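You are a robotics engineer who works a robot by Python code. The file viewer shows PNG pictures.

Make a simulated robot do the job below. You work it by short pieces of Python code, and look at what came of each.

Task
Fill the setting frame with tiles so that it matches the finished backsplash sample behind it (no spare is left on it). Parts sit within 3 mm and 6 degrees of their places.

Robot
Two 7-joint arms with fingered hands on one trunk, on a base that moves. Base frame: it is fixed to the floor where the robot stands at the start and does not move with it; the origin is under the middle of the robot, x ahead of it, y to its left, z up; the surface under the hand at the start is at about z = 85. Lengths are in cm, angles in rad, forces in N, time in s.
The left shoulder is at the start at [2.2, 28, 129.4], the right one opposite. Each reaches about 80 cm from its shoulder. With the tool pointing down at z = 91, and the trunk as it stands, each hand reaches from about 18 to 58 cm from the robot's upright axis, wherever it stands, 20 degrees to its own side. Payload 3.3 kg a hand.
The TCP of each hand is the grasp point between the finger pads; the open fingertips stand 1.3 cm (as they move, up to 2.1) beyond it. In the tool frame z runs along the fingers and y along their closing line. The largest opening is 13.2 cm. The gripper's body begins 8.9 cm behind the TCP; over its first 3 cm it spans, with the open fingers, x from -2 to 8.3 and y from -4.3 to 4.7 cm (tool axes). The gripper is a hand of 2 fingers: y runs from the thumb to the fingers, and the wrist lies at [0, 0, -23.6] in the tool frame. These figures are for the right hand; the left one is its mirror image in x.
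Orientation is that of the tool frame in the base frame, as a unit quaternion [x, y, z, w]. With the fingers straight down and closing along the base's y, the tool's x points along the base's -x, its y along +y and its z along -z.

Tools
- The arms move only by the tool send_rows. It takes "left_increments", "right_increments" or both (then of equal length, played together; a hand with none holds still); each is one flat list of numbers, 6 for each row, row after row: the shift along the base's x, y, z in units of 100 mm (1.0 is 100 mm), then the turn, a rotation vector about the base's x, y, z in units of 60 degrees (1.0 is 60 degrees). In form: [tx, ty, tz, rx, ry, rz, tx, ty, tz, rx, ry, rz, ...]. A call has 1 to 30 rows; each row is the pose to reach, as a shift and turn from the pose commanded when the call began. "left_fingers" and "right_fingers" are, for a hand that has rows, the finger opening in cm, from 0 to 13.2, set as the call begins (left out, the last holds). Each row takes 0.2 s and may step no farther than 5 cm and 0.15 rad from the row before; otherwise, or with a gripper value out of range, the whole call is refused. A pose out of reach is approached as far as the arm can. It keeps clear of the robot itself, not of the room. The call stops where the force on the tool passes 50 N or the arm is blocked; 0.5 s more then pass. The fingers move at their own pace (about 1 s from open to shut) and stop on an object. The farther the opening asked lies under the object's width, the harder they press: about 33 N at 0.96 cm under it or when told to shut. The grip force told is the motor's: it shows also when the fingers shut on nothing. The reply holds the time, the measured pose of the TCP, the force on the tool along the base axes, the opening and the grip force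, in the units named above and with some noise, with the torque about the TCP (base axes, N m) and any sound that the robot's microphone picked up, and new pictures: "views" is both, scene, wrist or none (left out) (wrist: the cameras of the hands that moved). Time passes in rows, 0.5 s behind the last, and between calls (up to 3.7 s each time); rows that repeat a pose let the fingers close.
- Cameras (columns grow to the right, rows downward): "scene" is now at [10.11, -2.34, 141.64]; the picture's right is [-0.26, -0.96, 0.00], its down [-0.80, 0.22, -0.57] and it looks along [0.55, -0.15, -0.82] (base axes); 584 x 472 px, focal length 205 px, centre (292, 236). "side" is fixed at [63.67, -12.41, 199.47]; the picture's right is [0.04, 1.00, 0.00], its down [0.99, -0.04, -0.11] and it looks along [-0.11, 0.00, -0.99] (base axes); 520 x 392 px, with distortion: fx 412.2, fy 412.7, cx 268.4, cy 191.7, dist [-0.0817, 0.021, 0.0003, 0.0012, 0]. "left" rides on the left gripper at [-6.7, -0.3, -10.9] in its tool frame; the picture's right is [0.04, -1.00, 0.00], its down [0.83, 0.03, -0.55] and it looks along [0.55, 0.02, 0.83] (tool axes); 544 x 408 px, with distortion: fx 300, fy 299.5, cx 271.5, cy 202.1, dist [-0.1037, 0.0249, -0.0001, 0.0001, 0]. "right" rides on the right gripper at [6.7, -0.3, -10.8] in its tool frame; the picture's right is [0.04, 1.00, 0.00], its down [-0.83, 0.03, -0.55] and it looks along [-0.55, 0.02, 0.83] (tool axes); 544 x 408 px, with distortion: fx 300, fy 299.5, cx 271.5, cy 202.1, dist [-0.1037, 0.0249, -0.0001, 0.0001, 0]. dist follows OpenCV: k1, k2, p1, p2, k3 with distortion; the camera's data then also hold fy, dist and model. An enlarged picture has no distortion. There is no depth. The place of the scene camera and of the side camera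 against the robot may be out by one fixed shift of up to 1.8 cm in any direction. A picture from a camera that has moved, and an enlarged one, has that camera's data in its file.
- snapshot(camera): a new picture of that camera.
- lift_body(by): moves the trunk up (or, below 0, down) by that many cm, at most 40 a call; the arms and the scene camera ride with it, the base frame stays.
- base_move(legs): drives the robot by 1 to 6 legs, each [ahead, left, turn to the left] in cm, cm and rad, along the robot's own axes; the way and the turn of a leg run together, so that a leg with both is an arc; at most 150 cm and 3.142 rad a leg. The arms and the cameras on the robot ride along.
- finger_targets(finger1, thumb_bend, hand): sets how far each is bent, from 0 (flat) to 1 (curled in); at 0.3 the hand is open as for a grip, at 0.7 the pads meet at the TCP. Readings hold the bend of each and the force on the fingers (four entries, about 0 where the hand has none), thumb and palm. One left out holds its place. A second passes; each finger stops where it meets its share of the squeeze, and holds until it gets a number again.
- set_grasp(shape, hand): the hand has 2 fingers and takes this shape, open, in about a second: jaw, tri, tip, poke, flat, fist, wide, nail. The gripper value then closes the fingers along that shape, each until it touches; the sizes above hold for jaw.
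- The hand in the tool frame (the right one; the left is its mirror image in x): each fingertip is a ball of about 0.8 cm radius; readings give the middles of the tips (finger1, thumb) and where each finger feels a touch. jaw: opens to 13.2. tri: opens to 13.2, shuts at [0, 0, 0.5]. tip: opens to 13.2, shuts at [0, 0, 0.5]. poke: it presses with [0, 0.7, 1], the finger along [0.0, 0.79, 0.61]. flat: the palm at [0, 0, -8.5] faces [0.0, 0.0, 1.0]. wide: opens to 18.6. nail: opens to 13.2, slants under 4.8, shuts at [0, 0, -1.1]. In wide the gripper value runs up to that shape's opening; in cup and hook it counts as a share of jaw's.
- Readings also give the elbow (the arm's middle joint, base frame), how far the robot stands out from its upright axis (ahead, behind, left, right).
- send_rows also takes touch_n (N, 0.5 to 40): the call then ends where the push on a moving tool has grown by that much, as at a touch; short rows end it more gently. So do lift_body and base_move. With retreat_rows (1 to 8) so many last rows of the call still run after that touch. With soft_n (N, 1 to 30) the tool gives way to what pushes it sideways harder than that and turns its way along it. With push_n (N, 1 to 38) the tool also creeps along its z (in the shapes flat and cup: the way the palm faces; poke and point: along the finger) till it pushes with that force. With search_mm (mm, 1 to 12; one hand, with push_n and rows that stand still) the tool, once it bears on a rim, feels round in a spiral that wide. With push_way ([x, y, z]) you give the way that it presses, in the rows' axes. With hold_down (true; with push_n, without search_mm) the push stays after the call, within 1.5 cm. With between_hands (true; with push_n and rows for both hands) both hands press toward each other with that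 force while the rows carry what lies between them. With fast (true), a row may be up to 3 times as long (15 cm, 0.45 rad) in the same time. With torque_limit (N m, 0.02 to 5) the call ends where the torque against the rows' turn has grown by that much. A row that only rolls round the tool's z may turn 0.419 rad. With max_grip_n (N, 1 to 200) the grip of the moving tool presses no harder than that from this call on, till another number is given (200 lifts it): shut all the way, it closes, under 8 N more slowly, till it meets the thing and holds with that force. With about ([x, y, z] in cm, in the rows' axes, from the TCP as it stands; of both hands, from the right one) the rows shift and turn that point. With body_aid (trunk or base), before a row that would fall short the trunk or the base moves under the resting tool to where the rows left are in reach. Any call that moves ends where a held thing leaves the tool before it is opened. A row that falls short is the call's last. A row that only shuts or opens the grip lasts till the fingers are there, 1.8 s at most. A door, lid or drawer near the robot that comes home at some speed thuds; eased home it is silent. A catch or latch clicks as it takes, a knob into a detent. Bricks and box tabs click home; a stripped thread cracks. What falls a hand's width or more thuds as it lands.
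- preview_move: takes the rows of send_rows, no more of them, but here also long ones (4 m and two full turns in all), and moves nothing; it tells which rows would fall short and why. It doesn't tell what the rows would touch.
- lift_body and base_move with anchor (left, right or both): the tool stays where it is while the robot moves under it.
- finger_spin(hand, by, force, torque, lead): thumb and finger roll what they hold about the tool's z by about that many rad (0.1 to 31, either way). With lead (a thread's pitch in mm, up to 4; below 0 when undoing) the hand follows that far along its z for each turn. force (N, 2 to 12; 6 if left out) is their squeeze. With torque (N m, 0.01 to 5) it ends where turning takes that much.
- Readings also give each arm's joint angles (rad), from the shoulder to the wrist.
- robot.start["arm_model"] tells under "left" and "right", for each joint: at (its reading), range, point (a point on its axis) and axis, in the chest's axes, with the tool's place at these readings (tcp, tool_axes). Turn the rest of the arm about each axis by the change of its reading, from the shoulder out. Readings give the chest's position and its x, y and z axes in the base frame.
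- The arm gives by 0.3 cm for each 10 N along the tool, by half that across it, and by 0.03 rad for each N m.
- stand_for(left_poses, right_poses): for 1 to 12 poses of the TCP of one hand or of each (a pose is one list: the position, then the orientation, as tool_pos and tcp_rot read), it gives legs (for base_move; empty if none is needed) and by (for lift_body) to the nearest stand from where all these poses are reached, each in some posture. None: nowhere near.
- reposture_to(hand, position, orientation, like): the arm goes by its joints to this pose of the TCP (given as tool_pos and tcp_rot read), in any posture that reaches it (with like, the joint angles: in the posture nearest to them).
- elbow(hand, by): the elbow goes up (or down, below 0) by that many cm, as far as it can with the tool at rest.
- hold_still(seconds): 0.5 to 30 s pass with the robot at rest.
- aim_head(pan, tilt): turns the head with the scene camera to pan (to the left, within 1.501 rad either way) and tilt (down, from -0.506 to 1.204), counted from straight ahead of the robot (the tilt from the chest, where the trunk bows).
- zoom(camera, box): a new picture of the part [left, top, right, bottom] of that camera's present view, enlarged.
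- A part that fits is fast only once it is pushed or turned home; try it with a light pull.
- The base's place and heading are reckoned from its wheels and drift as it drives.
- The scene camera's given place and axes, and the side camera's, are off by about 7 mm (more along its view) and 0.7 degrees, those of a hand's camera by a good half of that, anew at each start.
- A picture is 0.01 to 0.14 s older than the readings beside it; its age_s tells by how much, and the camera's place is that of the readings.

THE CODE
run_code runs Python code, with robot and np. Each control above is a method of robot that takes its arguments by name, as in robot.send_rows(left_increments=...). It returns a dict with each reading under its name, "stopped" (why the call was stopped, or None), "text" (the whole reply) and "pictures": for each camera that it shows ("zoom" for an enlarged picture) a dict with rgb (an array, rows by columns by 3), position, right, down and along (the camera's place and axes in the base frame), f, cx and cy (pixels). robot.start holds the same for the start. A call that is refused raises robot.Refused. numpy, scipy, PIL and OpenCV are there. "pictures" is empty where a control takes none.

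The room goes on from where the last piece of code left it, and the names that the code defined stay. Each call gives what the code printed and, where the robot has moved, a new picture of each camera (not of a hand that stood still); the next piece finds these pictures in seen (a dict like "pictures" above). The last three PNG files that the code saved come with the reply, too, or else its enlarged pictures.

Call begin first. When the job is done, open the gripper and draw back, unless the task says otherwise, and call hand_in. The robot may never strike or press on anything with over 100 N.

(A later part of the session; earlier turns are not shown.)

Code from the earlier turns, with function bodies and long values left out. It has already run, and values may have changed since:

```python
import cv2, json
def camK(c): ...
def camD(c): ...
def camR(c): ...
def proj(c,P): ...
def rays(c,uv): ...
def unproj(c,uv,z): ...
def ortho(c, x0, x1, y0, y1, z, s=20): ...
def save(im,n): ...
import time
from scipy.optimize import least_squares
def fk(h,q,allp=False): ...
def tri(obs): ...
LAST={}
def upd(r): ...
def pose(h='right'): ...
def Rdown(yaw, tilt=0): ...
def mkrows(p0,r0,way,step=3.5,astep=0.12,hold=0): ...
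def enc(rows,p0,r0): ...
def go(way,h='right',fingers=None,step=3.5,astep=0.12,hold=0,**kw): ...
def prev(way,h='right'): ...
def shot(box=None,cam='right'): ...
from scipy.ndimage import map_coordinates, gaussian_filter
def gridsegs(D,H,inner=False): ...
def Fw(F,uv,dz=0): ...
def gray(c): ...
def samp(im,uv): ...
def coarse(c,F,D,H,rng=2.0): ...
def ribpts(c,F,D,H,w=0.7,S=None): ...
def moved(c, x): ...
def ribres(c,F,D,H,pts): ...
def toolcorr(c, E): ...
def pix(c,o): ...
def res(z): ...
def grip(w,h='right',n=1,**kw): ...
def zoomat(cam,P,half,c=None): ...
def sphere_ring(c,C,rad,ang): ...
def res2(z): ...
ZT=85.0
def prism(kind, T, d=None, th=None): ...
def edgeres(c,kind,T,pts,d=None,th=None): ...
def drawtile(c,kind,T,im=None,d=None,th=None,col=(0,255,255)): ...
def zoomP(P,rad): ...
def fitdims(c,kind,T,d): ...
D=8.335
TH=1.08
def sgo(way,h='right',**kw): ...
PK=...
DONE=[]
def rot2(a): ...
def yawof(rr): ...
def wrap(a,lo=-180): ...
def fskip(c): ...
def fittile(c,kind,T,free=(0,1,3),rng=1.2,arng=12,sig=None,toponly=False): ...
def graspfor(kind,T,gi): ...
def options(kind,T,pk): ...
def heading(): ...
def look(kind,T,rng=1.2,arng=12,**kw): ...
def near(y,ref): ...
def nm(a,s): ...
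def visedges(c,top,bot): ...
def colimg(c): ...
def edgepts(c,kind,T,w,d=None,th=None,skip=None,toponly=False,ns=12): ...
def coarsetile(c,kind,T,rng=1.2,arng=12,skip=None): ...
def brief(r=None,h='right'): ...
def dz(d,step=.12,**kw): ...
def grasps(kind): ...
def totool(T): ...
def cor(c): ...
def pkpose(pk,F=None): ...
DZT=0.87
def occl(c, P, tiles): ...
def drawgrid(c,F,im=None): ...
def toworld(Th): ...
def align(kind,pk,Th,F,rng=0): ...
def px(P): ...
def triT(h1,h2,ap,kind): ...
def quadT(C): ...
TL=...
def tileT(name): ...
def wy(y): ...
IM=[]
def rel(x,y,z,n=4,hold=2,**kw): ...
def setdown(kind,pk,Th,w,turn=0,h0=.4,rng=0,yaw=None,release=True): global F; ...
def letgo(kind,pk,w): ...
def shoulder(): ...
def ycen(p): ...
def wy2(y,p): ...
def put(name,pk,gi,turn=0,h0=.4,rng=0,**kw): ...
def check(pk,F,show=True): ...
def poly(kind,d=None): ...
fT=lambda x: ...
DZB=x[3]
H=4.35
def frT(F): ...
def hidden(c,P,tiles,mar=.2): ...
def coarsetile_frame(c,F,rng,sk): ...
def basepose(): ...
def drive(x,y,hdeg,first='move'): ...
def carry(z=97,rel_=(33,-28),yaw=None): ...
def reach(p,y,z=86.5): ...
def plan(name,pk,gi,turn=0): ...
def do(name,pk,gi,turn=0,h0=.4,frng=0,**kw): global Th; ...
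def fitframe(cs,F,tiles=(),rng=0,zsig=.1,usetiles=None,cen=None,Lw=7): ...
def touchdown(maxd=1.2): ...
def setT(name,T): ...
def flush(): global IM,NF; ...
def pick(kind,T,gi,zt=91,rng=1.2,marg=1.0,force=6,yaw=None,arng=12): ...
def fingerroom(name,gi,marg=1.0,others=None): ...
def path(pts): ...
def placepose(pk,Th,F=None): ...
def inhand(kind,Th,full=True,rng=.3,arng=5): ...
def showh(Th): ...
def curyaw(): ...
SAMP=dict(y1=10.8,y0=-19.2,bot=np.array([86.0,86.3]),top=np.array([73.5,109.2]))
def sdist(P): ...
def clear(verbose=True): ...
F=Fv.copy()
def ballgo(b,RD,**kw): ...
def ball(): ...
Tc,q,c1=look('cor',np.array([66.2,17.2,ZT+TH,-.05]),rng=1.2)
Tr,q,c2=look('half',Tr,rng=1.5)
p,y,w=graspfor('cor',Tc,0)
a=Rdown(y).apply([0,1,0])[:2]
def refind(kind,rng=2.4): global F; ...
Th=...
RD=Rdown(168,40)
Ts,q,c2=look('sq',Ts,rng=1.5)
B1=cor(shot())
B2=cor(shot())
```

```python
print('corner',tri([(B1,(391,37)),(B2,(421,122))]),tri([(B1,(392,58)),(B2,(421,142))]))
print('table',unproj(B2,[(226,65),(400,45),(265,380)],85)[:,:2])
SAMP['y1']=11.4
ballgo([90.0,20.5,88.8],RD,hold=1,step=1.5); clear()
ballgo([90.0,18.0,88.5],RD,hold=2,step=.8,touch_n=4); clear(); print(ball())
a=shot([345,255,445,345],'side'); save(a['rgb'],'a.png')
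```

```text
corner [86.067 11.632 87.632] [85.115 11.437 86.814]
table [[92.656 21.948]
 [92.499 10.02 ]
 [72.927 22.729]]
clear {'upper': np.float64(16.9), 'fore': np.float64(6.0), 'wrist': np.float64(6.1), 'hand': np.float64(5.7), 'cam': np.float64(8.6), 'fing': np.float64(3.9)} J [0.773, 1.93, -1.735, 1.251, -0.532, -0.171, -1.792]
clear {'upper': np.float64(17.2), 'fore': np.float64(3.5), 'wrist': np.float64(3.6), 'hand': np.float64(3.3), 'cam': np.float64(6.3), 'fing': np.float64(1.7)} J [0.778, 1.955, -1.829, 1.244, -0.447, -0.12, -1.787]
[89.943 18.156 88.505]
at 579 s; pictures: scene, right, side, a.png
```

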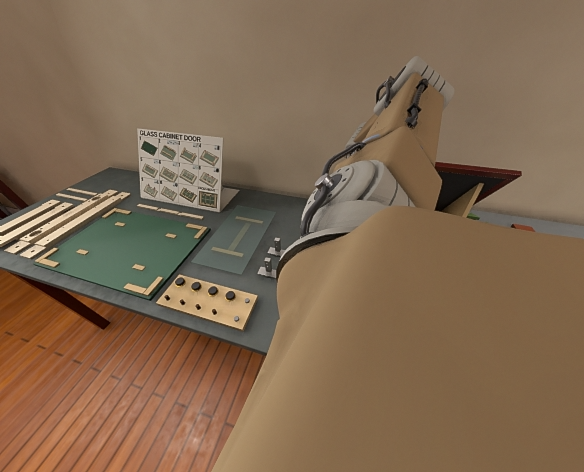

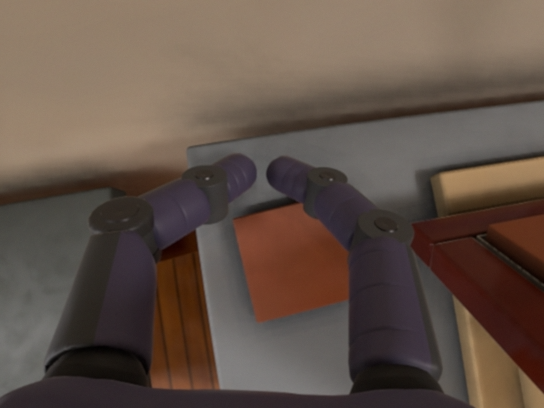

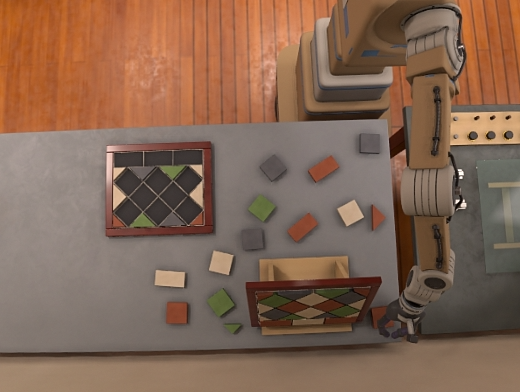

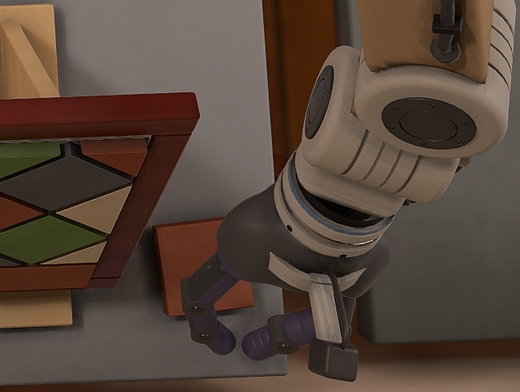

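```python
ballgo([89.9,17.65,87.0],RD,hold=1,step=.5,touch_n=4); clear()
r=touchdown(1.6); print(bool(r['stopped']),ball(),r.get('right_touch'))
rel(0,0,.15,n=1,hold=1); ims=[]
for i in range(3):
    r=rel(-2.2,0.04,0,n=6,hold=1,touch_n=5); print(r['stopped'],ball(),r['right_force']); cl=clear(False); print(cl)
    c=cor(shot()); ims.append(c['rgb'])
    if r['stopped']: break
save(np.hstack(ims),'a.png')
```

```text
clear {'upper': np.float64(16.2), 'fore': np.float64(3.1), 'wrist': np.float64(3.2), 'hand': np.float64(2.8), 'cam': np.float64(5.6), 'fing': np.float64(0.9)} J [0.843, 1.927, -1.922, 1.232, -0.412, -0.154, -1.782]
True [89.916 17.692 86.088] [[-0.73, 2.06, -0.23], None]
None [87.687 17.661 86.279] [0.2, -0.2, 0.1]
0.8601269758672963
None [85.487 17.701 86.139] [1.2, -1.0, 2.0]
1.0750482499230822
None [83.396 17.801 86.299] [0.8, -0.2, 1.7]
2.2466565954192452
at 590 s; pictures: scene, right, side, a.png
```

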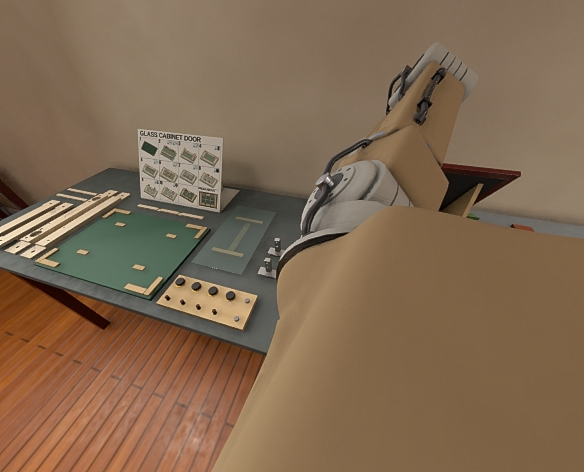

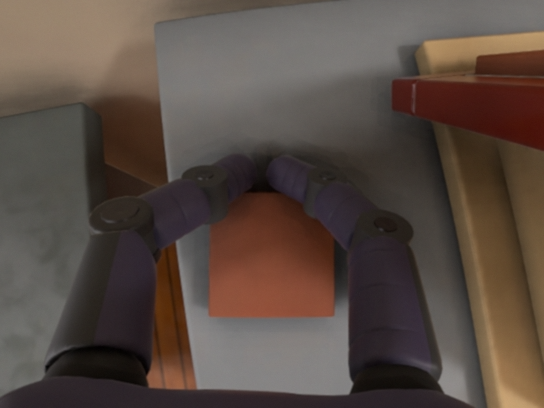

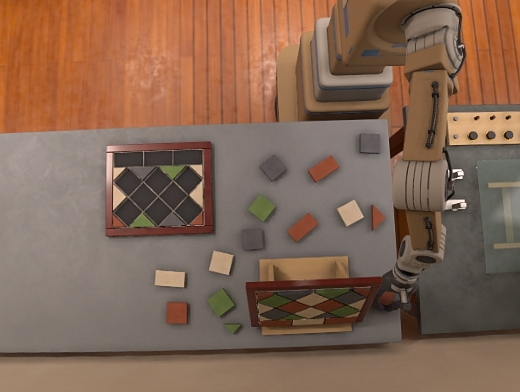

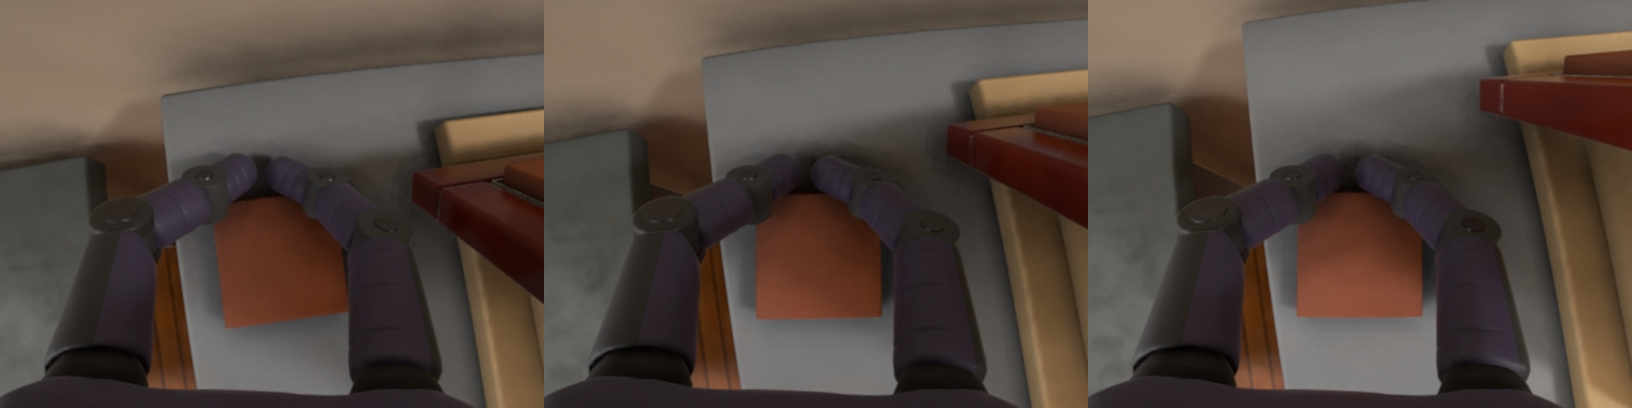

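```python
for i in range(3):
    r=rel(-4.1,-0.15,0,n=9,hold=1,touch_n=6); print(r['stopped'],ball(),r['right_force'],clear(False))
    if r['stopped']: break
rel(.8,0,0,n=2,hold=0); rel(0,0,4,n=4); grip(9,n=2)
Ts,q,c=look('sq',np.array([67.4,17.6,ZT+TH,np.radians(-10)]),rng=1.2); print(Ts,q); save(drawtile(c,'sq',Ts),'a.png')
```

```text
None [79.247 17.592 86.219] [0.8, 0.8, 3.1] 4.180887176908543
None [75.157 17.381 86.379] [1.3, 0.3, 0.9] 5.0265937354599055
None [70.797 17.351 86.269] [0.7, 0.5, 1.3] 7.544954593420869
[67.499 17.917 86.08  -0.198] (48, 0.009)
at 600 s; pictures: scene, right, side, a.png
```

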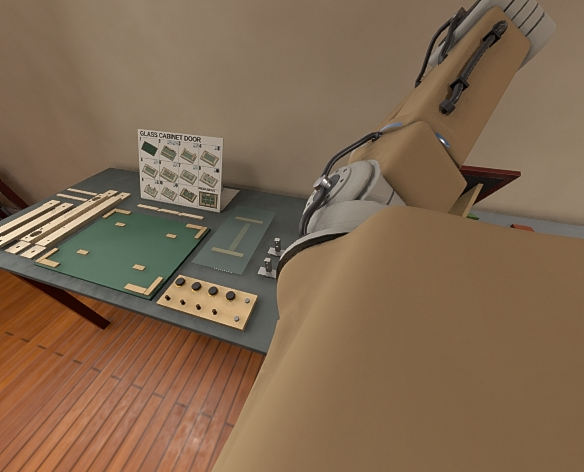

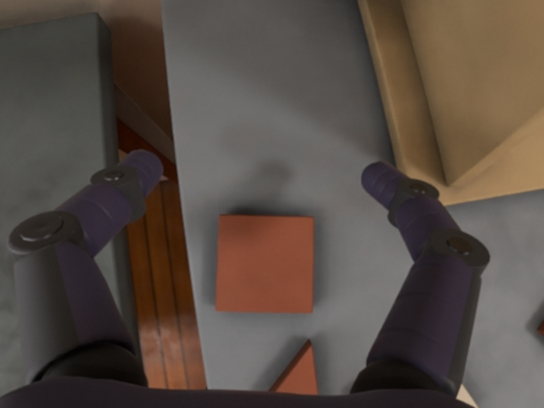

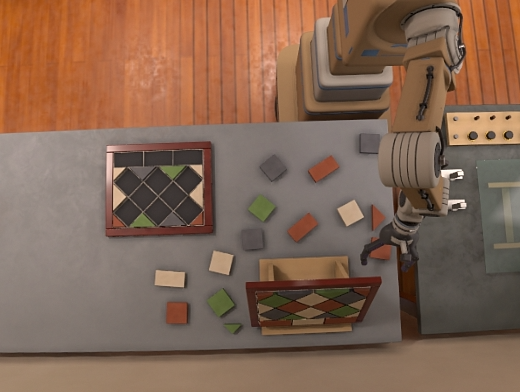

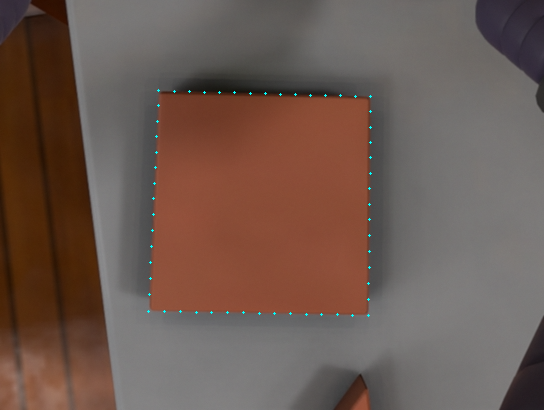

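```python
TILT=0; TL['redS_B']=('sq',Ts.copy())
sgo([([61,19,92],Rdown(168,0))],hold=0); clear()
sgo(path([([61,19,92],-11)]),hold=0); clear()
sgo(path([([67.5,17.9,91],-11)]),hold=1,step=2)
if clear()<1.5: raise RuntimeError('tight')
try:
    Th=pick('sq',Ts,0,yaw=-11,marg=.9,force=8)
    sgo(path([([54,20,92],curyaw())]),step=2,hold=1)
    drive(2,-8,45); brief()
    sgo(path([([48,-44,93],45)]),step=2,hold=3)
    refind('sq')
    put('redS_B','mR',0,h0=.1)
finally: flush()
```

```text
clear {'upper': np.float64(29.9), 'fore': np.float64(8.9), 'wrist': np.float64(8.0), 'hand': np.float64(8.4), 'cam': np.float64(6.6), 'fing': np.float64(13.4)} J [0.696, 2.475, -1.616, 2.058, -0.679, 0.314, -1.653]
clear {'upper': np.float64(26.0), 'fore': np.float64(8.9), 'wrist': np.float64(7.9), 'hand': np.float64(8.3), 'cam': np.float64(13.9), 'fing': np.float64(13.4)} J [1.031, 2.461, -1.553, 2.025, -1.068, 0.236, 1.391]
clear {'upper': np.float64(23.2), 'fore': np.float64(3.6), 'wrist': np.float64(2.4), 'hand': np.float64(2.9), 'cam': np.float64(8.6), 'fing': np.float64(8.2)} J [0.993, 2.325, -1.611, 1.679, -1.028, 0.346, 1.201]
hover fit [67.58  17.976 86.08  -0.197] (60, 0.015)
touch z 86.55 off [-0.084  0.031] dyaw -0.1 (60, 0.005)
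width 5.06 exp 5.24 [7.9, 0.0, 0.0, 0.1, 7.2, 0.0] [[-0.04, 2.82, 0.73], [0.02, -2.64, 0.36]]
in hand [-0.192 -0.033  0.465] rot [ 0.   0.  -0.2]
(50, 0.004) [[0.04, 2.84, 0.49], [0.0, -2.69, 0.42]]
base [2.29, -7.68, 0.783] None [38.9, 30.0, 58.3, 58.1]
pos [39.97, -46.28, 92.17] F [0.1, -1.0, -1.3] w 5.05 gf 8.2 ff [7.1, 0.0, 0.1, 0.0, 7.1, 0.1] tips [[0.01, 3.33, 0.41], [-0.05, -3.25, 0.39]] 
refind [ 50.334 -42.292  86.212  -0.015] ([56, 83, 0], 0.002)
align d [-0.17   0.034] dyaw -0.4 above 2.01 ([26, 52, 0], 0.002) F [ 50.287 -42.258  86.234  -0.013]
align d [0.151 0.02 ] dyaw 0.3 above 0.62 ([16, 46, 0], 0.003) F [ 50.433 -42.151  86.33   -0.01 ]
STOP stopped in row 14 (right hand): the force on the tool changed by as much as was asked; the commanded pose now lies on the row's line, as far along as the tool got
align d [ 0.013 -0.019] dyaw 0.2 above -0.07 ([15, 42, 0], 0.002) F [ 50.424 -42.19   86.204  -0.012]
pos [50.2, -46.45, 87.47] F [0.4, 0.3, -0.4] w 5.01 gf 8.0 ff [7.1, 0.1, 0.0, 0.0, 7.8, 0.1] tips [[0.01, 3.33, 0.41], [-0.05, -3.25, 0.39]] 
check mR d [-0.043 -0.038] yaw -0.2 (48, 0.024) ([43, 59, 0], 0.003)
at 640 s; pictures: scene, right, left, side, f0.png
```

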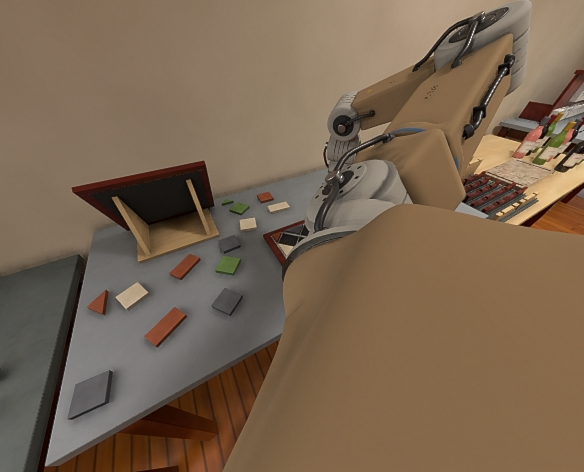

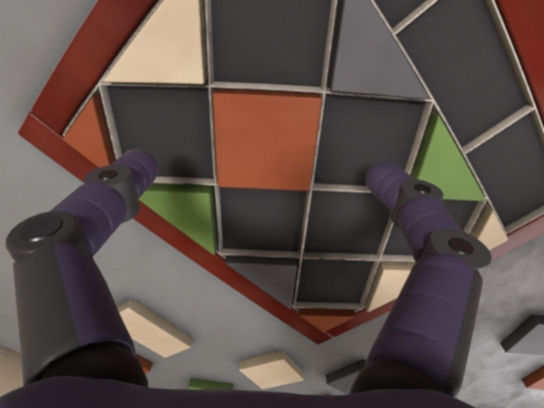

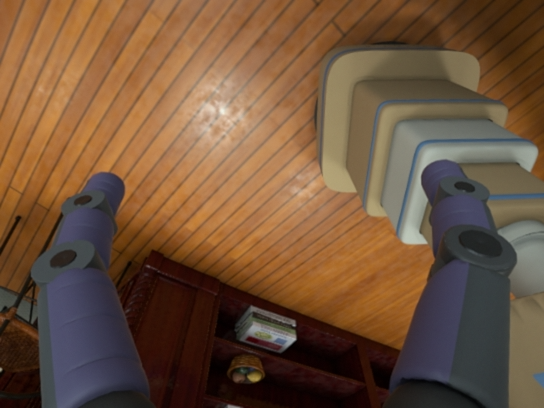

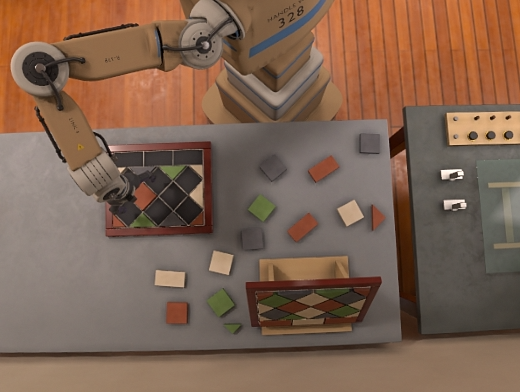

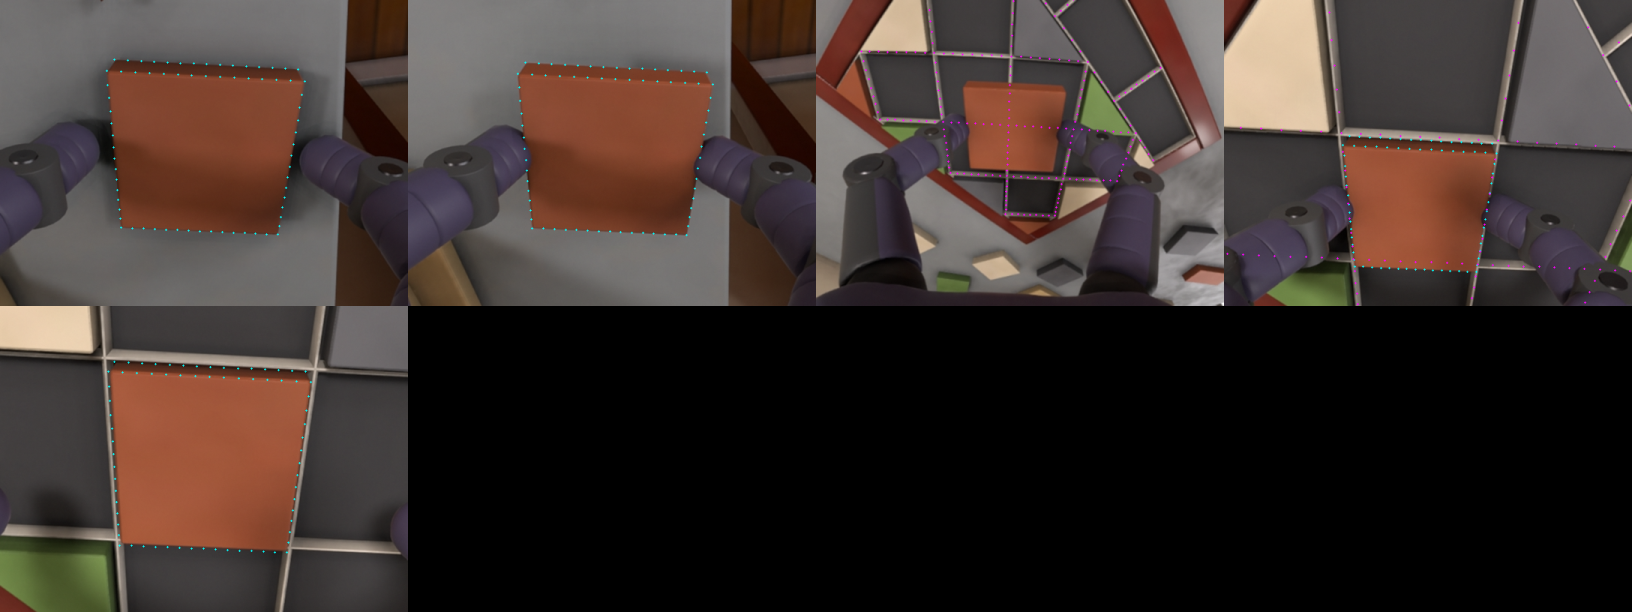

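```python
r=upd(robot.lift_body(by=9)); print(r['stopped'],pose()[0],shoulder())
carry(z=97,rel_=(12,-50),yaw=-20)
drive(12,-30,70); print(pose()[0],curyaw(),shoulder(),LAST['right_joint angles'])
SAMP.update(y1=11.6,y0=-18.6)
for n,gi in(('redS_A',2),('redS_A',3),('greenS_B',3),('greenS_B',0),('creamR',2),('creamR',3),('creamS_B',2),('creamS_B',3)):
    p,y,w=graspfor(TL[n][0],tileT(n),gi); print(n,gi,p.round(1),round(wy2(y,p)),reach(p,y),fingerroom(n,gi))
```

```text
None [ 50.19 -46.55 100.  ] [ 23.063 -26.298 129.017]
base [11.65, -30.43, 1.232] None [39.0, 30.8, 58.3, 61.4]
[ 62.94 -35.25  97.12] 50.92786785444723 [ 38.692 -37.497 129.052] [0.565, 2.079, -1.114, 2.403, -0.939, -0.038, 0.768]
redS_A 2 [ 82.2 -38.6] -2 ok [(4.17, 'greenS_B'), (6.74, 'creamR')]
redS_A 3 [ 82.2 -38.6] 88 ok [(2.1, 'creamR'), (10.07, 'greenS_B')]
greenS_B 3 [ 80.  -26.5] 34 ok [(4.34, 'creamS_B'), (4.95, 'redS_A')]
greenS_B 0 [ 80.  -26.5] 124 ok [(4.16, 'creamS_B'), (10.04, 'creamS_B')]
creamR 2 [ 72.9 -39.5] -6 ok [(4.44, 'creamS_B'), (7.14, 'redS_A')]
creamR 3 [ 72.9 -39.5] 84 ok [(7.69, 'frame'), (2.22, 'redS_A')]
creamS_B 2 [ 69.2 -26. ] -13 ok [(3.71, 'grayS_C'), (5.26, 'creamR')]
creamS_B 3 [ 69.2 -26. ] 77 ok [(4.04, 'frame'), (2.18, 'greenS_B')]
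at 646 s; pictures: scene, right, left, side
```

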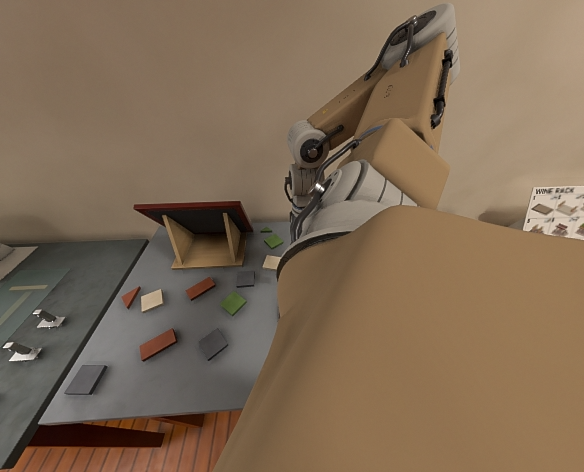

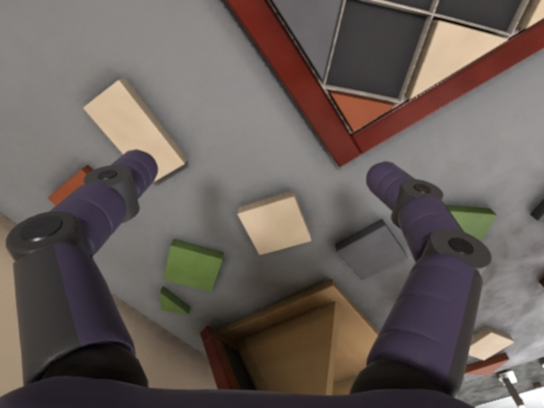

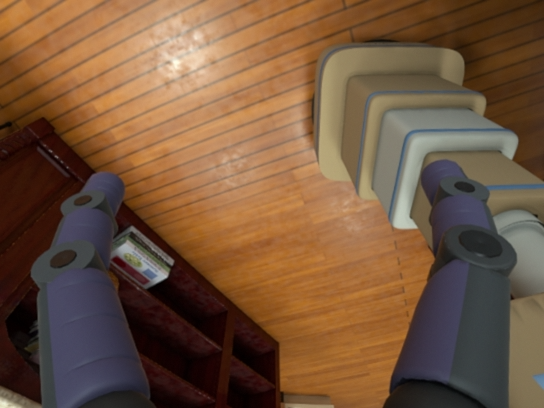

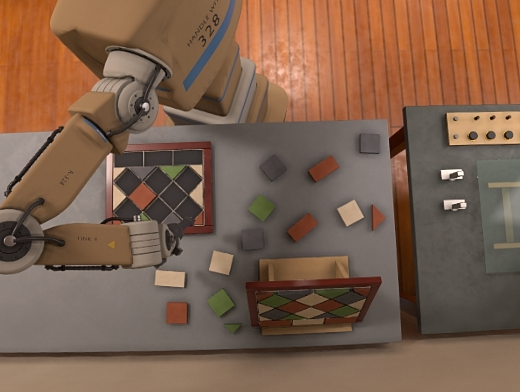

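```python
def fetch(name,gi,force=8,**kw):
    global Th
    kind=TL[name][0]; T=tileT(name); p,y,w=graspfor(kind,T,gi); Th=pick(kind,T,gi,yaw=wy2(y,p),force=force,**kw)
try:
    fetch('redS_A',2,rng=1.5)
    sgo(path([([66,-39,93],45)]),step=2,hold=1)
    drive(-1,-30,70); brief(); rel(0,0,0,n=1,hold=1)
    refind('sq')
    put('redS_A','mL',2,turn=180,h0=.1)
finally: flush()
```

```text
hover fit [ 81.986 -38.125  86.08   -3.197] (59, 0.025)
touch z 86.5 off [0.086 0.124] dyaw -0.0 (60, 0.009)
width 4.98 exp 5.24 [7.8, 0.0, 0.0, 0.0, 7.7, 0.1] [[-0.08, 2.81, 0.51], [0.01, -2.72, 0.5]]
in hand [-0.012  0.021  0.475] rot [ -0.3   0.3 180. ]
(51, 0.004) [[-0.02, 2.83, 0.58], [0.01, -2.69, 0.44]]
base [-1.11, -29.49, 1.228] None [39.1, 28.8, 58.0, 61.1]
pos [53.42, -38.48, 92.89] F [-1.2, 0.6, -0.5] w 4.98 gf 7.8 ff [7.8, 0.0, 0.1, 0.0, 7.8, 0.1] tips [[0.01, 3.44, 0.5], [0.03, -3.32, 0.48]] 
refind [ 50.281 -42.317  86.203  -0.013] ([30, 72, 0], 0.002)
align d [0.059 0.016] dyaw 0.1 above 2.04 ([14, 51, 0], 0.002) F [ 50.239 -42.257  86.291  -0.013]
align d [-0.041 -0.007] dyaw 0.1 above 0.60 ([13, 40, 0], 0.003) F [ 50.189 -42.261  86.264  -0.013]
STOP stopped in row 13 (right hand): the force on the tool changed by as much as was asked; the commanded pose now lies on the row's line, as far along as the tool got
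align d [-0.096 -0.004] dyaw -0.3 above -0.12 ([0, 36, 0], 0.002) F [ 50.223 -42.207  86.291  -0.02 ]
pos [50.41, -38.06, 87.52] F [0.0, 0.4, 0.7] w 4.98 gf 7.7 ff [8.4, 0.0, 0.1, 0.0, 8.0, 0.0] tips [[0.01, 3.44, 0.5], [0.03, -3.32, 0.48]] 
check mL d [-0.009 -0.012] yaw 0.0 (48, 0.022) ([2, 67, 0], 0.001)
at 674 s; pictures: scene, right, left, side, f1.png
```

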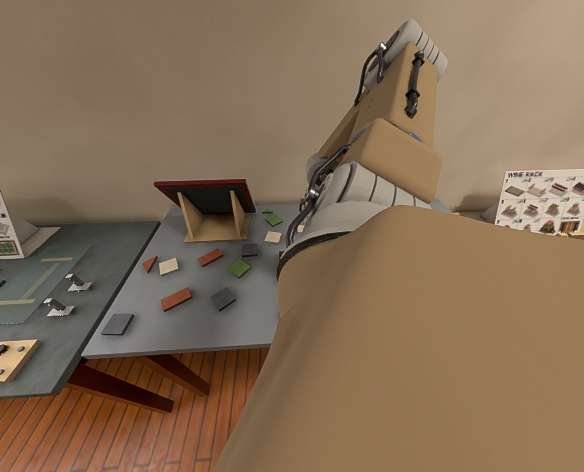

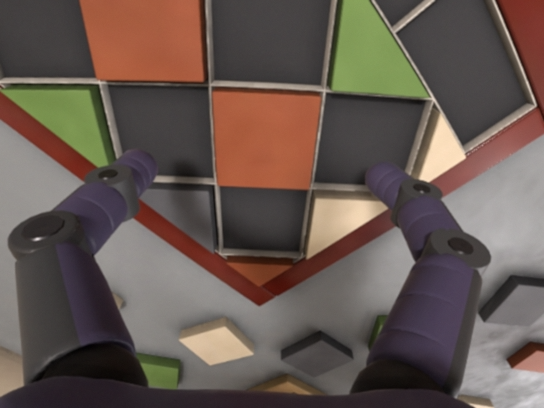

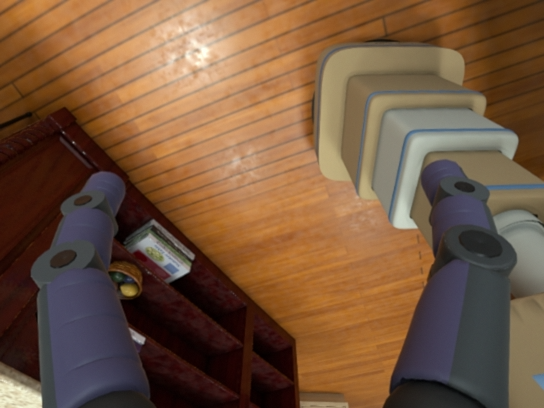

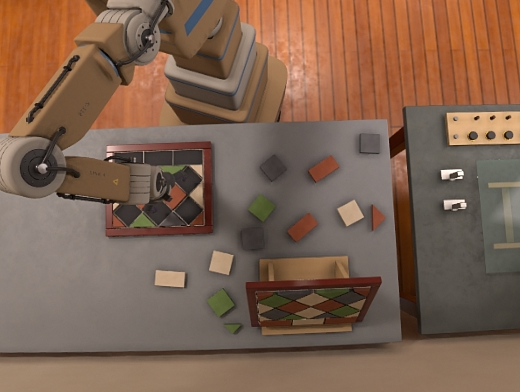

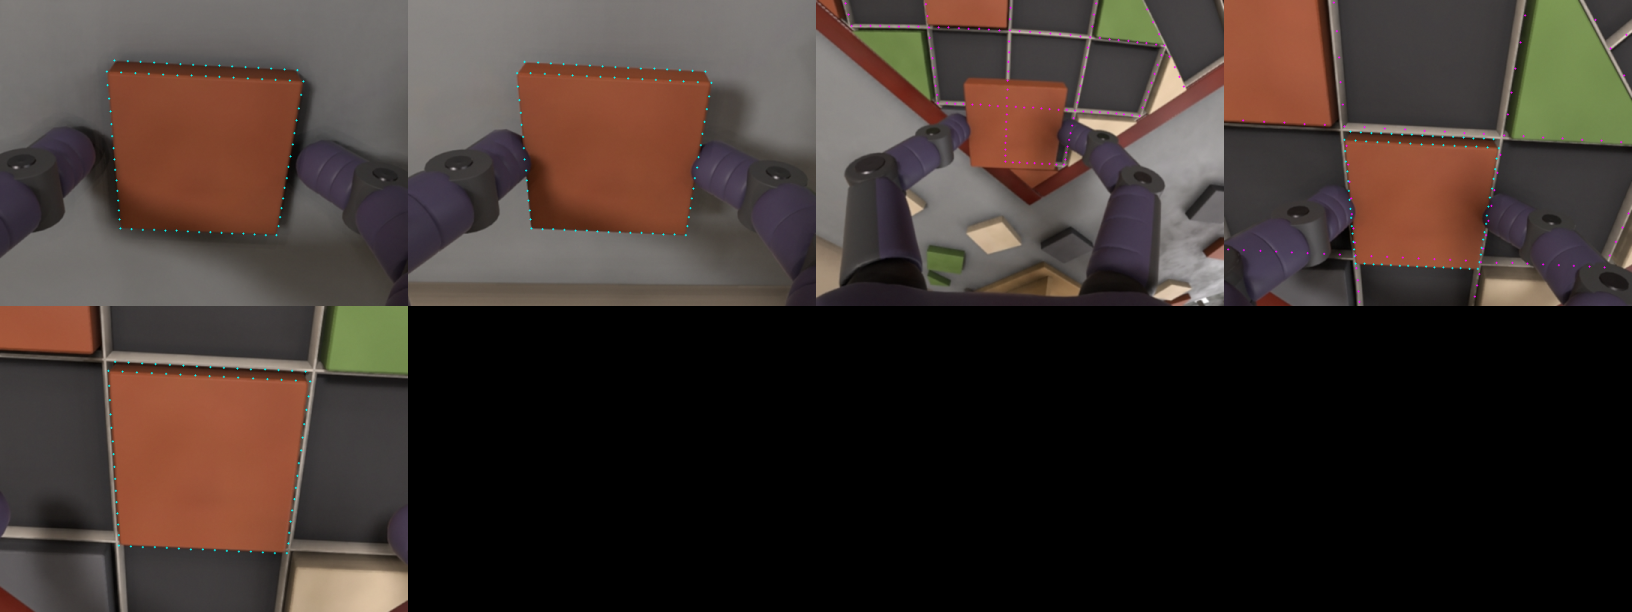

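```python
def orthoF(c,Fv,s=28,dz=None):
    us=11-(np.arange(int(26.4*s))+.5)/s; vs=15-(np.arange(int(30*s))+.5)/s; U,V=np.meshgrid(us,vs,indexing='ij')
    uv=proj(c,Fw(Fv,np.stack([U,V],-1),DZT if dz is None else dz)).astype(np.float32)
    im=cv2.remap(np.ascontiguousarray(c['rgb']),uv[...,0],uv[...,1],cv2.INTER_CUBIC)
    ok=(uv[...,0]>1)&(uv[...,0]<c['rgb'].shape[1]-2)&(uv[...,1]>1)&(uv[...,1]<c['rgb'].shape[0]-2)
    return im,ok
def outline(im,s=28,keys=None):
    for k in (DONE if keys is None else keys):
        kind,_,u,v,a=PK[k]; P=poly(kind)@rot2(np.radians(a)).T+[u,v]
        for i in range(len(P)):
            for t in np.linspace(0,1,9):
                q=P[i]*(1-t)+P[(i+1)%len(P)]*t; cv2.circle(im,(int(round((15-q[1])*s-.5)),int(round((11-q[0])*s-.5))),1,(0,255,255),-1)
    return im
def survey(p,y,t=0):
    global TILT
    TILT=t; sgo(path([(p,y)]),hold=3,fingers=13.2); TILT=0
    c=cor(shot()); zs=[cor(shot([x0,y0,x0+200,y0+150])) for y0 in(0,125) for x0 in(20,172,324)]
    Fv,q=fitframe([c]+zs,F,usetiles=False,cen=F[:2],Lw=30); print(Fv,q)
    im,_=orthoF(c,Fv)
    for zc in zs: a,ok=orthoF(zc,Fv); im[ok]=a[ok]
    return im,Fv,[c]+zs
a,Fa,Ca=survey([46,-42.2,100],0,0); b,Fb,Cb=survey([53,-42.2,100],180,0)
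save(outline(a),'a.png'); save(outline(b),'b.png')
```

```text
Traceback (most recent call last):
  File "code70", line 23, in <module>
    a,Fa,Ca=survey([46,-42.2,100],0,0); b,Fb,Cb=survey([53,-42.2,100],180,0)
            ~~~~~~^^^^^^^^^^^^^^^^^^^^
  File "code70", line 17, in survey
    TILT=t; sgo(path([(p,y)]),hold=3,fingers=13.2); TILT=0
            ~~~^^^^^^^^^^^^^^^^^^^^^^^^^^^^^^^^^^^
  File "code18", line 4, in sgo
    if 'every row is in reach' not in tx: raise RuntimeError(tx)
                                          ^^^^^^^^^^^^^^^^^^^^^^
RuntimeError: right hand would fall short: row 1 (row 1: joint 4 at its end (1 is at the shoulder); short by 2.6 cm and 0.192 rad; the last pose is in reach with the trunk moved by 5.0 cm; with body_aid the robot looks for a place from which the rows are in reach)
right fingertips at the last pose, as now bent (base frame): [[46.0, -36.7, 99.4], [46.0, -47.8, 99.4]]
at 674 s; pictures: scene, side
```

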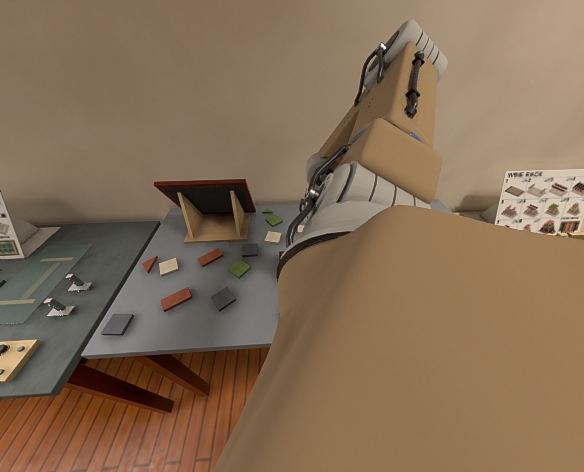

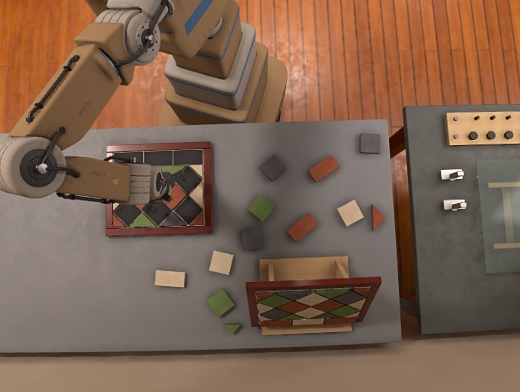

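```python
drive(-9,-30,70)
a,Fa,Ca=survey([43,-42.2,101],0,0); b,Fb,Cb=survey([53.5,-42.2,101],180,0)
save(outline(a),'a.png'); save(outline(b),'b.png')
```

```text
base [-9.18, -29.95, 1.232] None [38.9, 30.6, 58.4, 61.4]
[ 50.302 -42.373  86.134  -0.011] ([24, 234, 0], 0.01)
[ 50.17  -42.176  86.24   -0.015] ([24, 245, 0], 0.018)
at 685 s; pictures: scene, right, left, side, a.png, b.png
```

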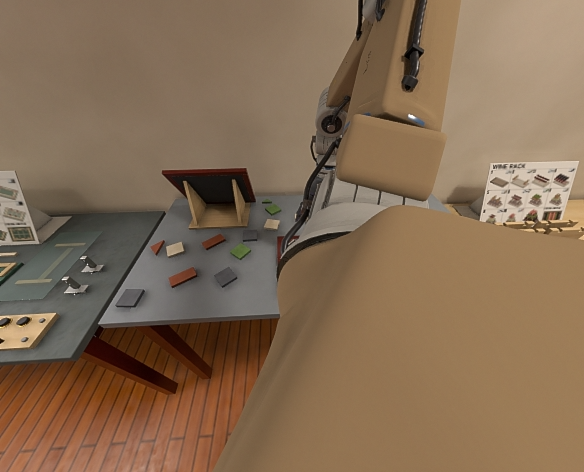

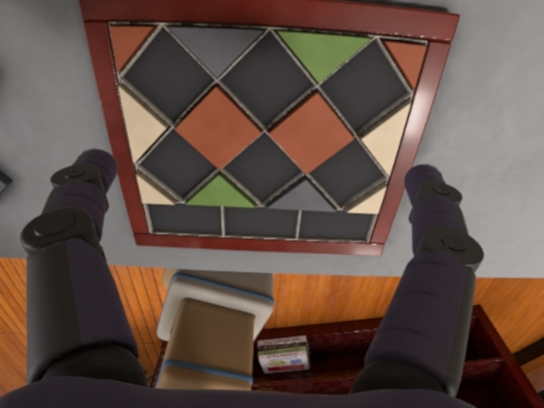

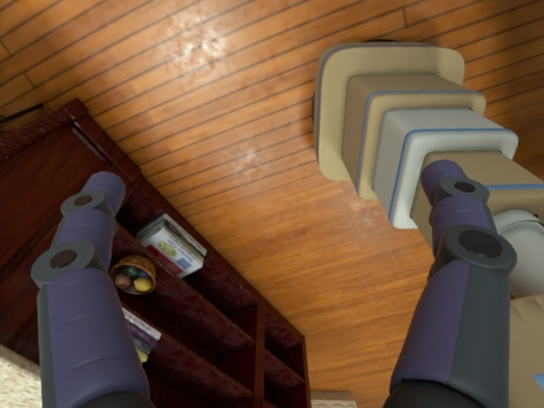

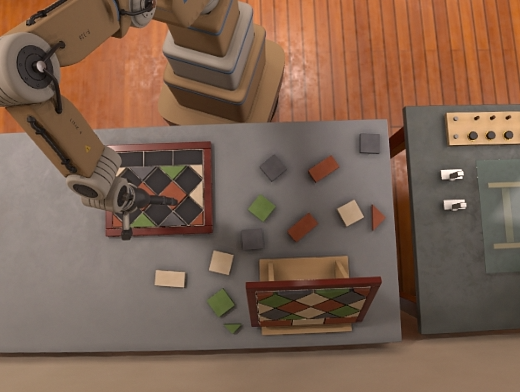

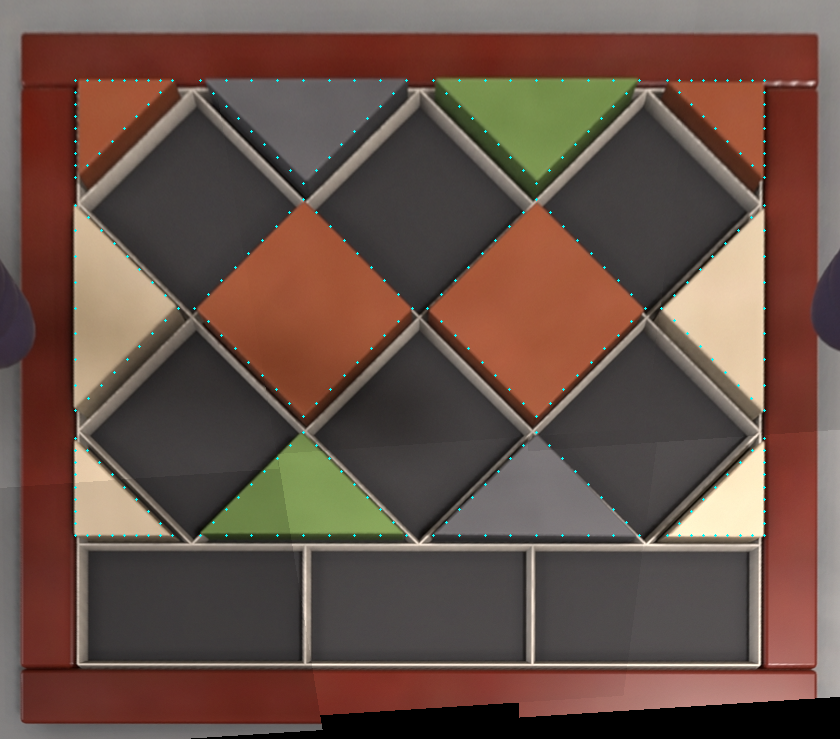

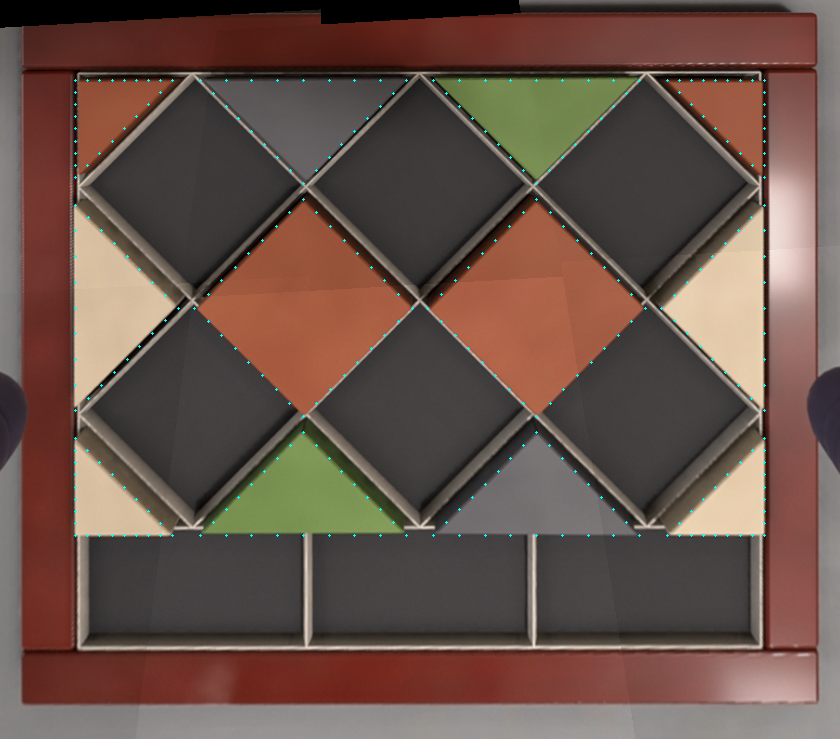

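```python
def toppts(c,kind,G,skip,w=.3,ns=7):
    top,_=prism(kind,G); im=colimg(c); out=[]; n=len(top); o=np.arange(-w,w+.001,.02)
    for i in range(n):
        j=(i+1)%n; d=top[j]-top[i]; d/=np.linalg.norm(d); nn=np.array([d[1],-d[0],0])
        for t in np.linspace(.18,.82,ns):
            p=top[i]*(1-t)+top[j]*t
            if skip(c,p,None) or skip(c,p-nn*w,None): continue
            U=proj(c,p+o[None,:,None]*nn+np.array([-.12,-.04,.04,.12])[:,None,None]*d)
            pr=np.stack([samp(im[...,k],U).mean(0) for k in range(3)],-1)
            if np.isnan(pr).any(): continue
            g=np.linalg.norm(np.gradient(gaussian_filter(pr,(.7,0)),axis=0),axis=1)
            pk=[k for k in range(1,len(o)-1) if g[k]>=g[k-1] and g[k]>g[k+1] and g[k]>max(1.2,.25*g.max())]
            if not pk: continue
            k=pk[0]; s=.5*(g[k-1]-g[k+1])/(g[k-1]-2*g[k]+g[k+1]-1e-9)
            out.append((0,i,j,*proj(c,p+nn*(o[k]+.02*s))))
    return np.array(out).reshape(-1,5)
def fitframe(cs,F,tiles=(),rng=0,zsig=.1,usetiles=True,cen=None,Lw=7):
    F=np.array(F,float); Fp=F.copy(); tiles=list(tiles)
    sks=[fskip(c) for c in cs]; cen=cs[0]['tp'][:2] if cen is None else cen
    W=lambda P:1/(1+(np.linalg.norm(P[:,:2]-cen,axis=1)/Lw)**2)
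    if rng>0: F=coarsetile_frame(cs[0],F,rng,sks[0])
    for it,wd in enumerate((.4,.2,.12)):
        tl=tiles+[(PK[k][0],pkpose(k,F)) for k in DONE]; terms=[]; n=[0,0,0]
        for c,sk in zip(cs,sks):
            pts=ribpts(c,F,D,H,w=.6)
            if len(pts): pts=pts[~occl(c,unproj(c,pts[:,1:3],F[2]),tl)]
            if len(pts): terms.append(lambda F,c=c,pts=pts,w=W(unproj(c,pts[:,1:3],F[2])):w*ribres(c,F,D,H,pts)); n[0]+=len(pts)
            wp=max(2.5,round(wd*c['f']/16*2)/2); th=F[2]+DZB-ZT
            bp=edgepts(c,'frame',frT(F),wp,th=th,skip=sk,ns=36,toponly=True)
            if len(bp): bp=bp[~hidden(c,unproj(c,bp[:,3:],F[2]),tl)]
            if len(bp): terms.append(lambda F,c=c,bp=bp,w=W(unproj(c,bp[:,3:],F[2])):.7*w*edgeres(c,'frame',frT(F),bp,th=th)); n[1]+=len(bp)
            if usetiles:
                for k in DONE:
                    G=pkpose(k,F); u=proj(c,G[:3])
                    if not(-100<u[0]<640 and -100<u[1]<500): continue
                    tp=toppts(c,PK[k][0],G,sk,w=(.36,.26,.2)[it],ns=5)
                    if len(tp): tp=tp[~hidden(c,unproj(c,tp[:,3:],G[2]),tiles,mar=.35)]
                    if len(tp): terms.append(lambda F,c=c,tp=tp,k=k,w=W(unproj(c,tp[:,3:],G[2])):.7*w*edgeres(c,PK[k][0],pkpose(k,F),tp)); n[2]+=len(tp)
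        s=least_squares(lambda F:np.concatenate([t(F) for t in terms]+[[(F[2]-Fp[2])*.04/zsig]]),F,loss='soft_l1',f_scale=.03); F=s.x
    return F,(n,round(float(np.median(np.abs(s.fun))),3))
def measure(views,keys=None):
    # joint 6-dof fit of each placed tile, relative to the frame, over several views
    for k in (DONE if keys is None else keys):
        kind=PK[k][0]; x=np.zeros(6)
        Tof=lambda x,Fv:np.r_[pkpose(k,Fv),0,0]+x
        for w in(.32,.2):
            ob=[(c,Fv,toppts(c,kind,Tof(x,Fv),fskip(c),w=w)) for cs,Fv in views for c in cs[1:] if np.abs(proj(c,pkpose(k,Fv)[:3])-[272,204]).max()<420]
            ob=[o for o in ob if len(o[2])]
            s=least_squares(lambda x:np.concatenate([edgeres(c,kind,Tof(x,Fv),p) for c,Fv,p in ob]+[x*.01]),x,loss='soft_l1',f_scale=.02); x=s.x
        print(k,'d mm',(x[:3]*10).round(1),'yaw,tilt',np.degrees(x[3:]).round(1),len(s.fun),round(float(np.median(abs(s.fun))),3))
t0=time.time()
print(fitframe(Ca,Fa+[.15,-.15,0,0],cen=F[:2],Lw=30),fitframe(Cb,Fb+[.15,-.15,0,0],cen=F[:2],Lw=30),time.time()-t0)
measure([(Ca,Fa),(Cb,Fb)])
```

```text
(array([ 50.288, -42.375,  86.144,  -0.013]), ([24, 233, 448], 0.016)) (array([ 50.199, -42.175,  86.245,  -0.017]), ([25, 239, 454], 0.02)) 17.753759145736694
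hNR d mm [ 0.1 -0.1 -0.3] yaw,tilt [-0.4  0.1 -0.2] 61 0.006
hFR d mm [ 0.9  0.  -0.5] yaw,tilt [ 0.3  1.2 -1.3] 69 0.01
cNR d mm [-0.3 -0.2 -0.3] yaw,tilt [ 0.1 -0.6 -0.2] 59 0.004
cNL d mm [-0.1  0.3  0.2] yaw,tilt [0.1 1.8 0.8] 53 0.006
hFL d mm [ 0.6 -1.1 -0.2] yaw,tilt [ 0.1  0.1 -0.8] 59 0.002
cFR d mm [ 0.   0.2 -0.4] yaw,tilt [-1.2 -1.6  0.9] 49 0.01
hL d mm [0.5 0.5 0.1] yaw,tilt [0.2 0.5 1. ] 63 0.007
hR d mm [-0.4 -0.  -0.4] yaw,tilt [ 0.3 -1.1 -0.6] 65 0.006
hNL d mm [ 0.6  0.5 -0.3] yaw,tilt [-0.1  1.  -0. ] 67 0.007
cFL d mm [ 0.2 -0.5  0.1] yaw,tilt [ 0.1  1.3 -1.3] 64 0.009
mR d mm [-0.4 -0.  -0.3] yaw,tilt [ 0.1  0.4 -0.6] 103 0.006
mL d mm [ 0.   0.  -0.5] yaw,tilt [ 0.1 -0.2  0.1] 94 0.008
at 685 s; pictures: none, as the robot has not moved
```

```python
F=(Fa+Fb)/2
sgo(path([([58,-40,96],20)]),hold=0)
drive(4,-30,70)
try:
    fetch('creamR',2,rng=1.5)
    sgo(path([([58,-42,93],0)]),step=2,hold=1)
    drive(-10,-30,70); brief(); rel(0,0,0,n=1,hold=1)
    refind('rect')
    put('creamR','rM',2,turn=180,h0=.1)
finally: flush()
```

```text
base [4.1, -29.81, 1.216] None [38.9, 30.2, 58.3, 72.6]
hover fit [ 72.729 -39.728  86.08   -3.257] (60, 0.015)
touch z 86.43 off [-0.103  0.21 ] dyaw 0.2 (51, 0.007)
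touch z 86.42 off [0.031 0.042] dyaw -0.4 (49, 0.008)
width 7.41 exp 7.68 [7.6, 0.0, 0.0, 0.0, 7.1, 0.1] [[-0.05, 3.93, 0.69], [0.0, -4.17, 0.51]]
in hand [-0.144 -0.202  0.414] rot [ -0.1   1.1 179.7]
(47, 0.016) [[-0.02, 3.86, 0.45], [0.04, -4.17, 0.49]]
base [-9.94, -30.22, 1.221] None [38.9, 30.8, 58.4, 60.1]
pos [44.0, -42.25, 93.15] F [0.4, 0.2, -1.0] w 7.42 gf 8.1 ff [7.2, 0.0, 0.0, 0.0, 7.2, 0.0] tips [[0.04, 4.43, 0.56], [-0.01, -4.75, 0.51]] 
refind [ 50.489 -42.453  86.189  -0.016] ([24, 74, 159], 0.005)
align d [0.021 0.106] dyaw 0.4 above 2.17 ([0, 107, 103], 0.006) F [ 50.484 -42.465  86.218  -0.009]
align d [ 0.04  -0.086] dyaw -0.7 above 0.59 ([0, 98, 103], 0.004) F [ 50.379 -42.551  86.103  -0.019]
STOP stopped in row 11 (right hand): the force on the tool changed by as much as was asked; the commanded pose now lies on the row's line, as far along as the tool got
align d [-0.038 -0.024] dyaw 0.2 above -0.02 ([0, 100, 103], 0.004) F [ 50.393 -42.509  86.17   -0.013]
pos [39.78, -42.14, 87.43] F [1.0, -0.6, 0.8] w 7.41 gf 7.8 ff [7.6, 0.0, 0.0, 0.1, 7.4, 0.0] tips [[0.04, 4.43, 0.56], [-0.01, -4.75, 0.51]] 
check rM d [-0.058 -0.033] yaw -0.2 (45, 0.017) ([0, 107, 134], 0.007)
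at 721 s; pictures: scene, right, left, side, f2.png
```

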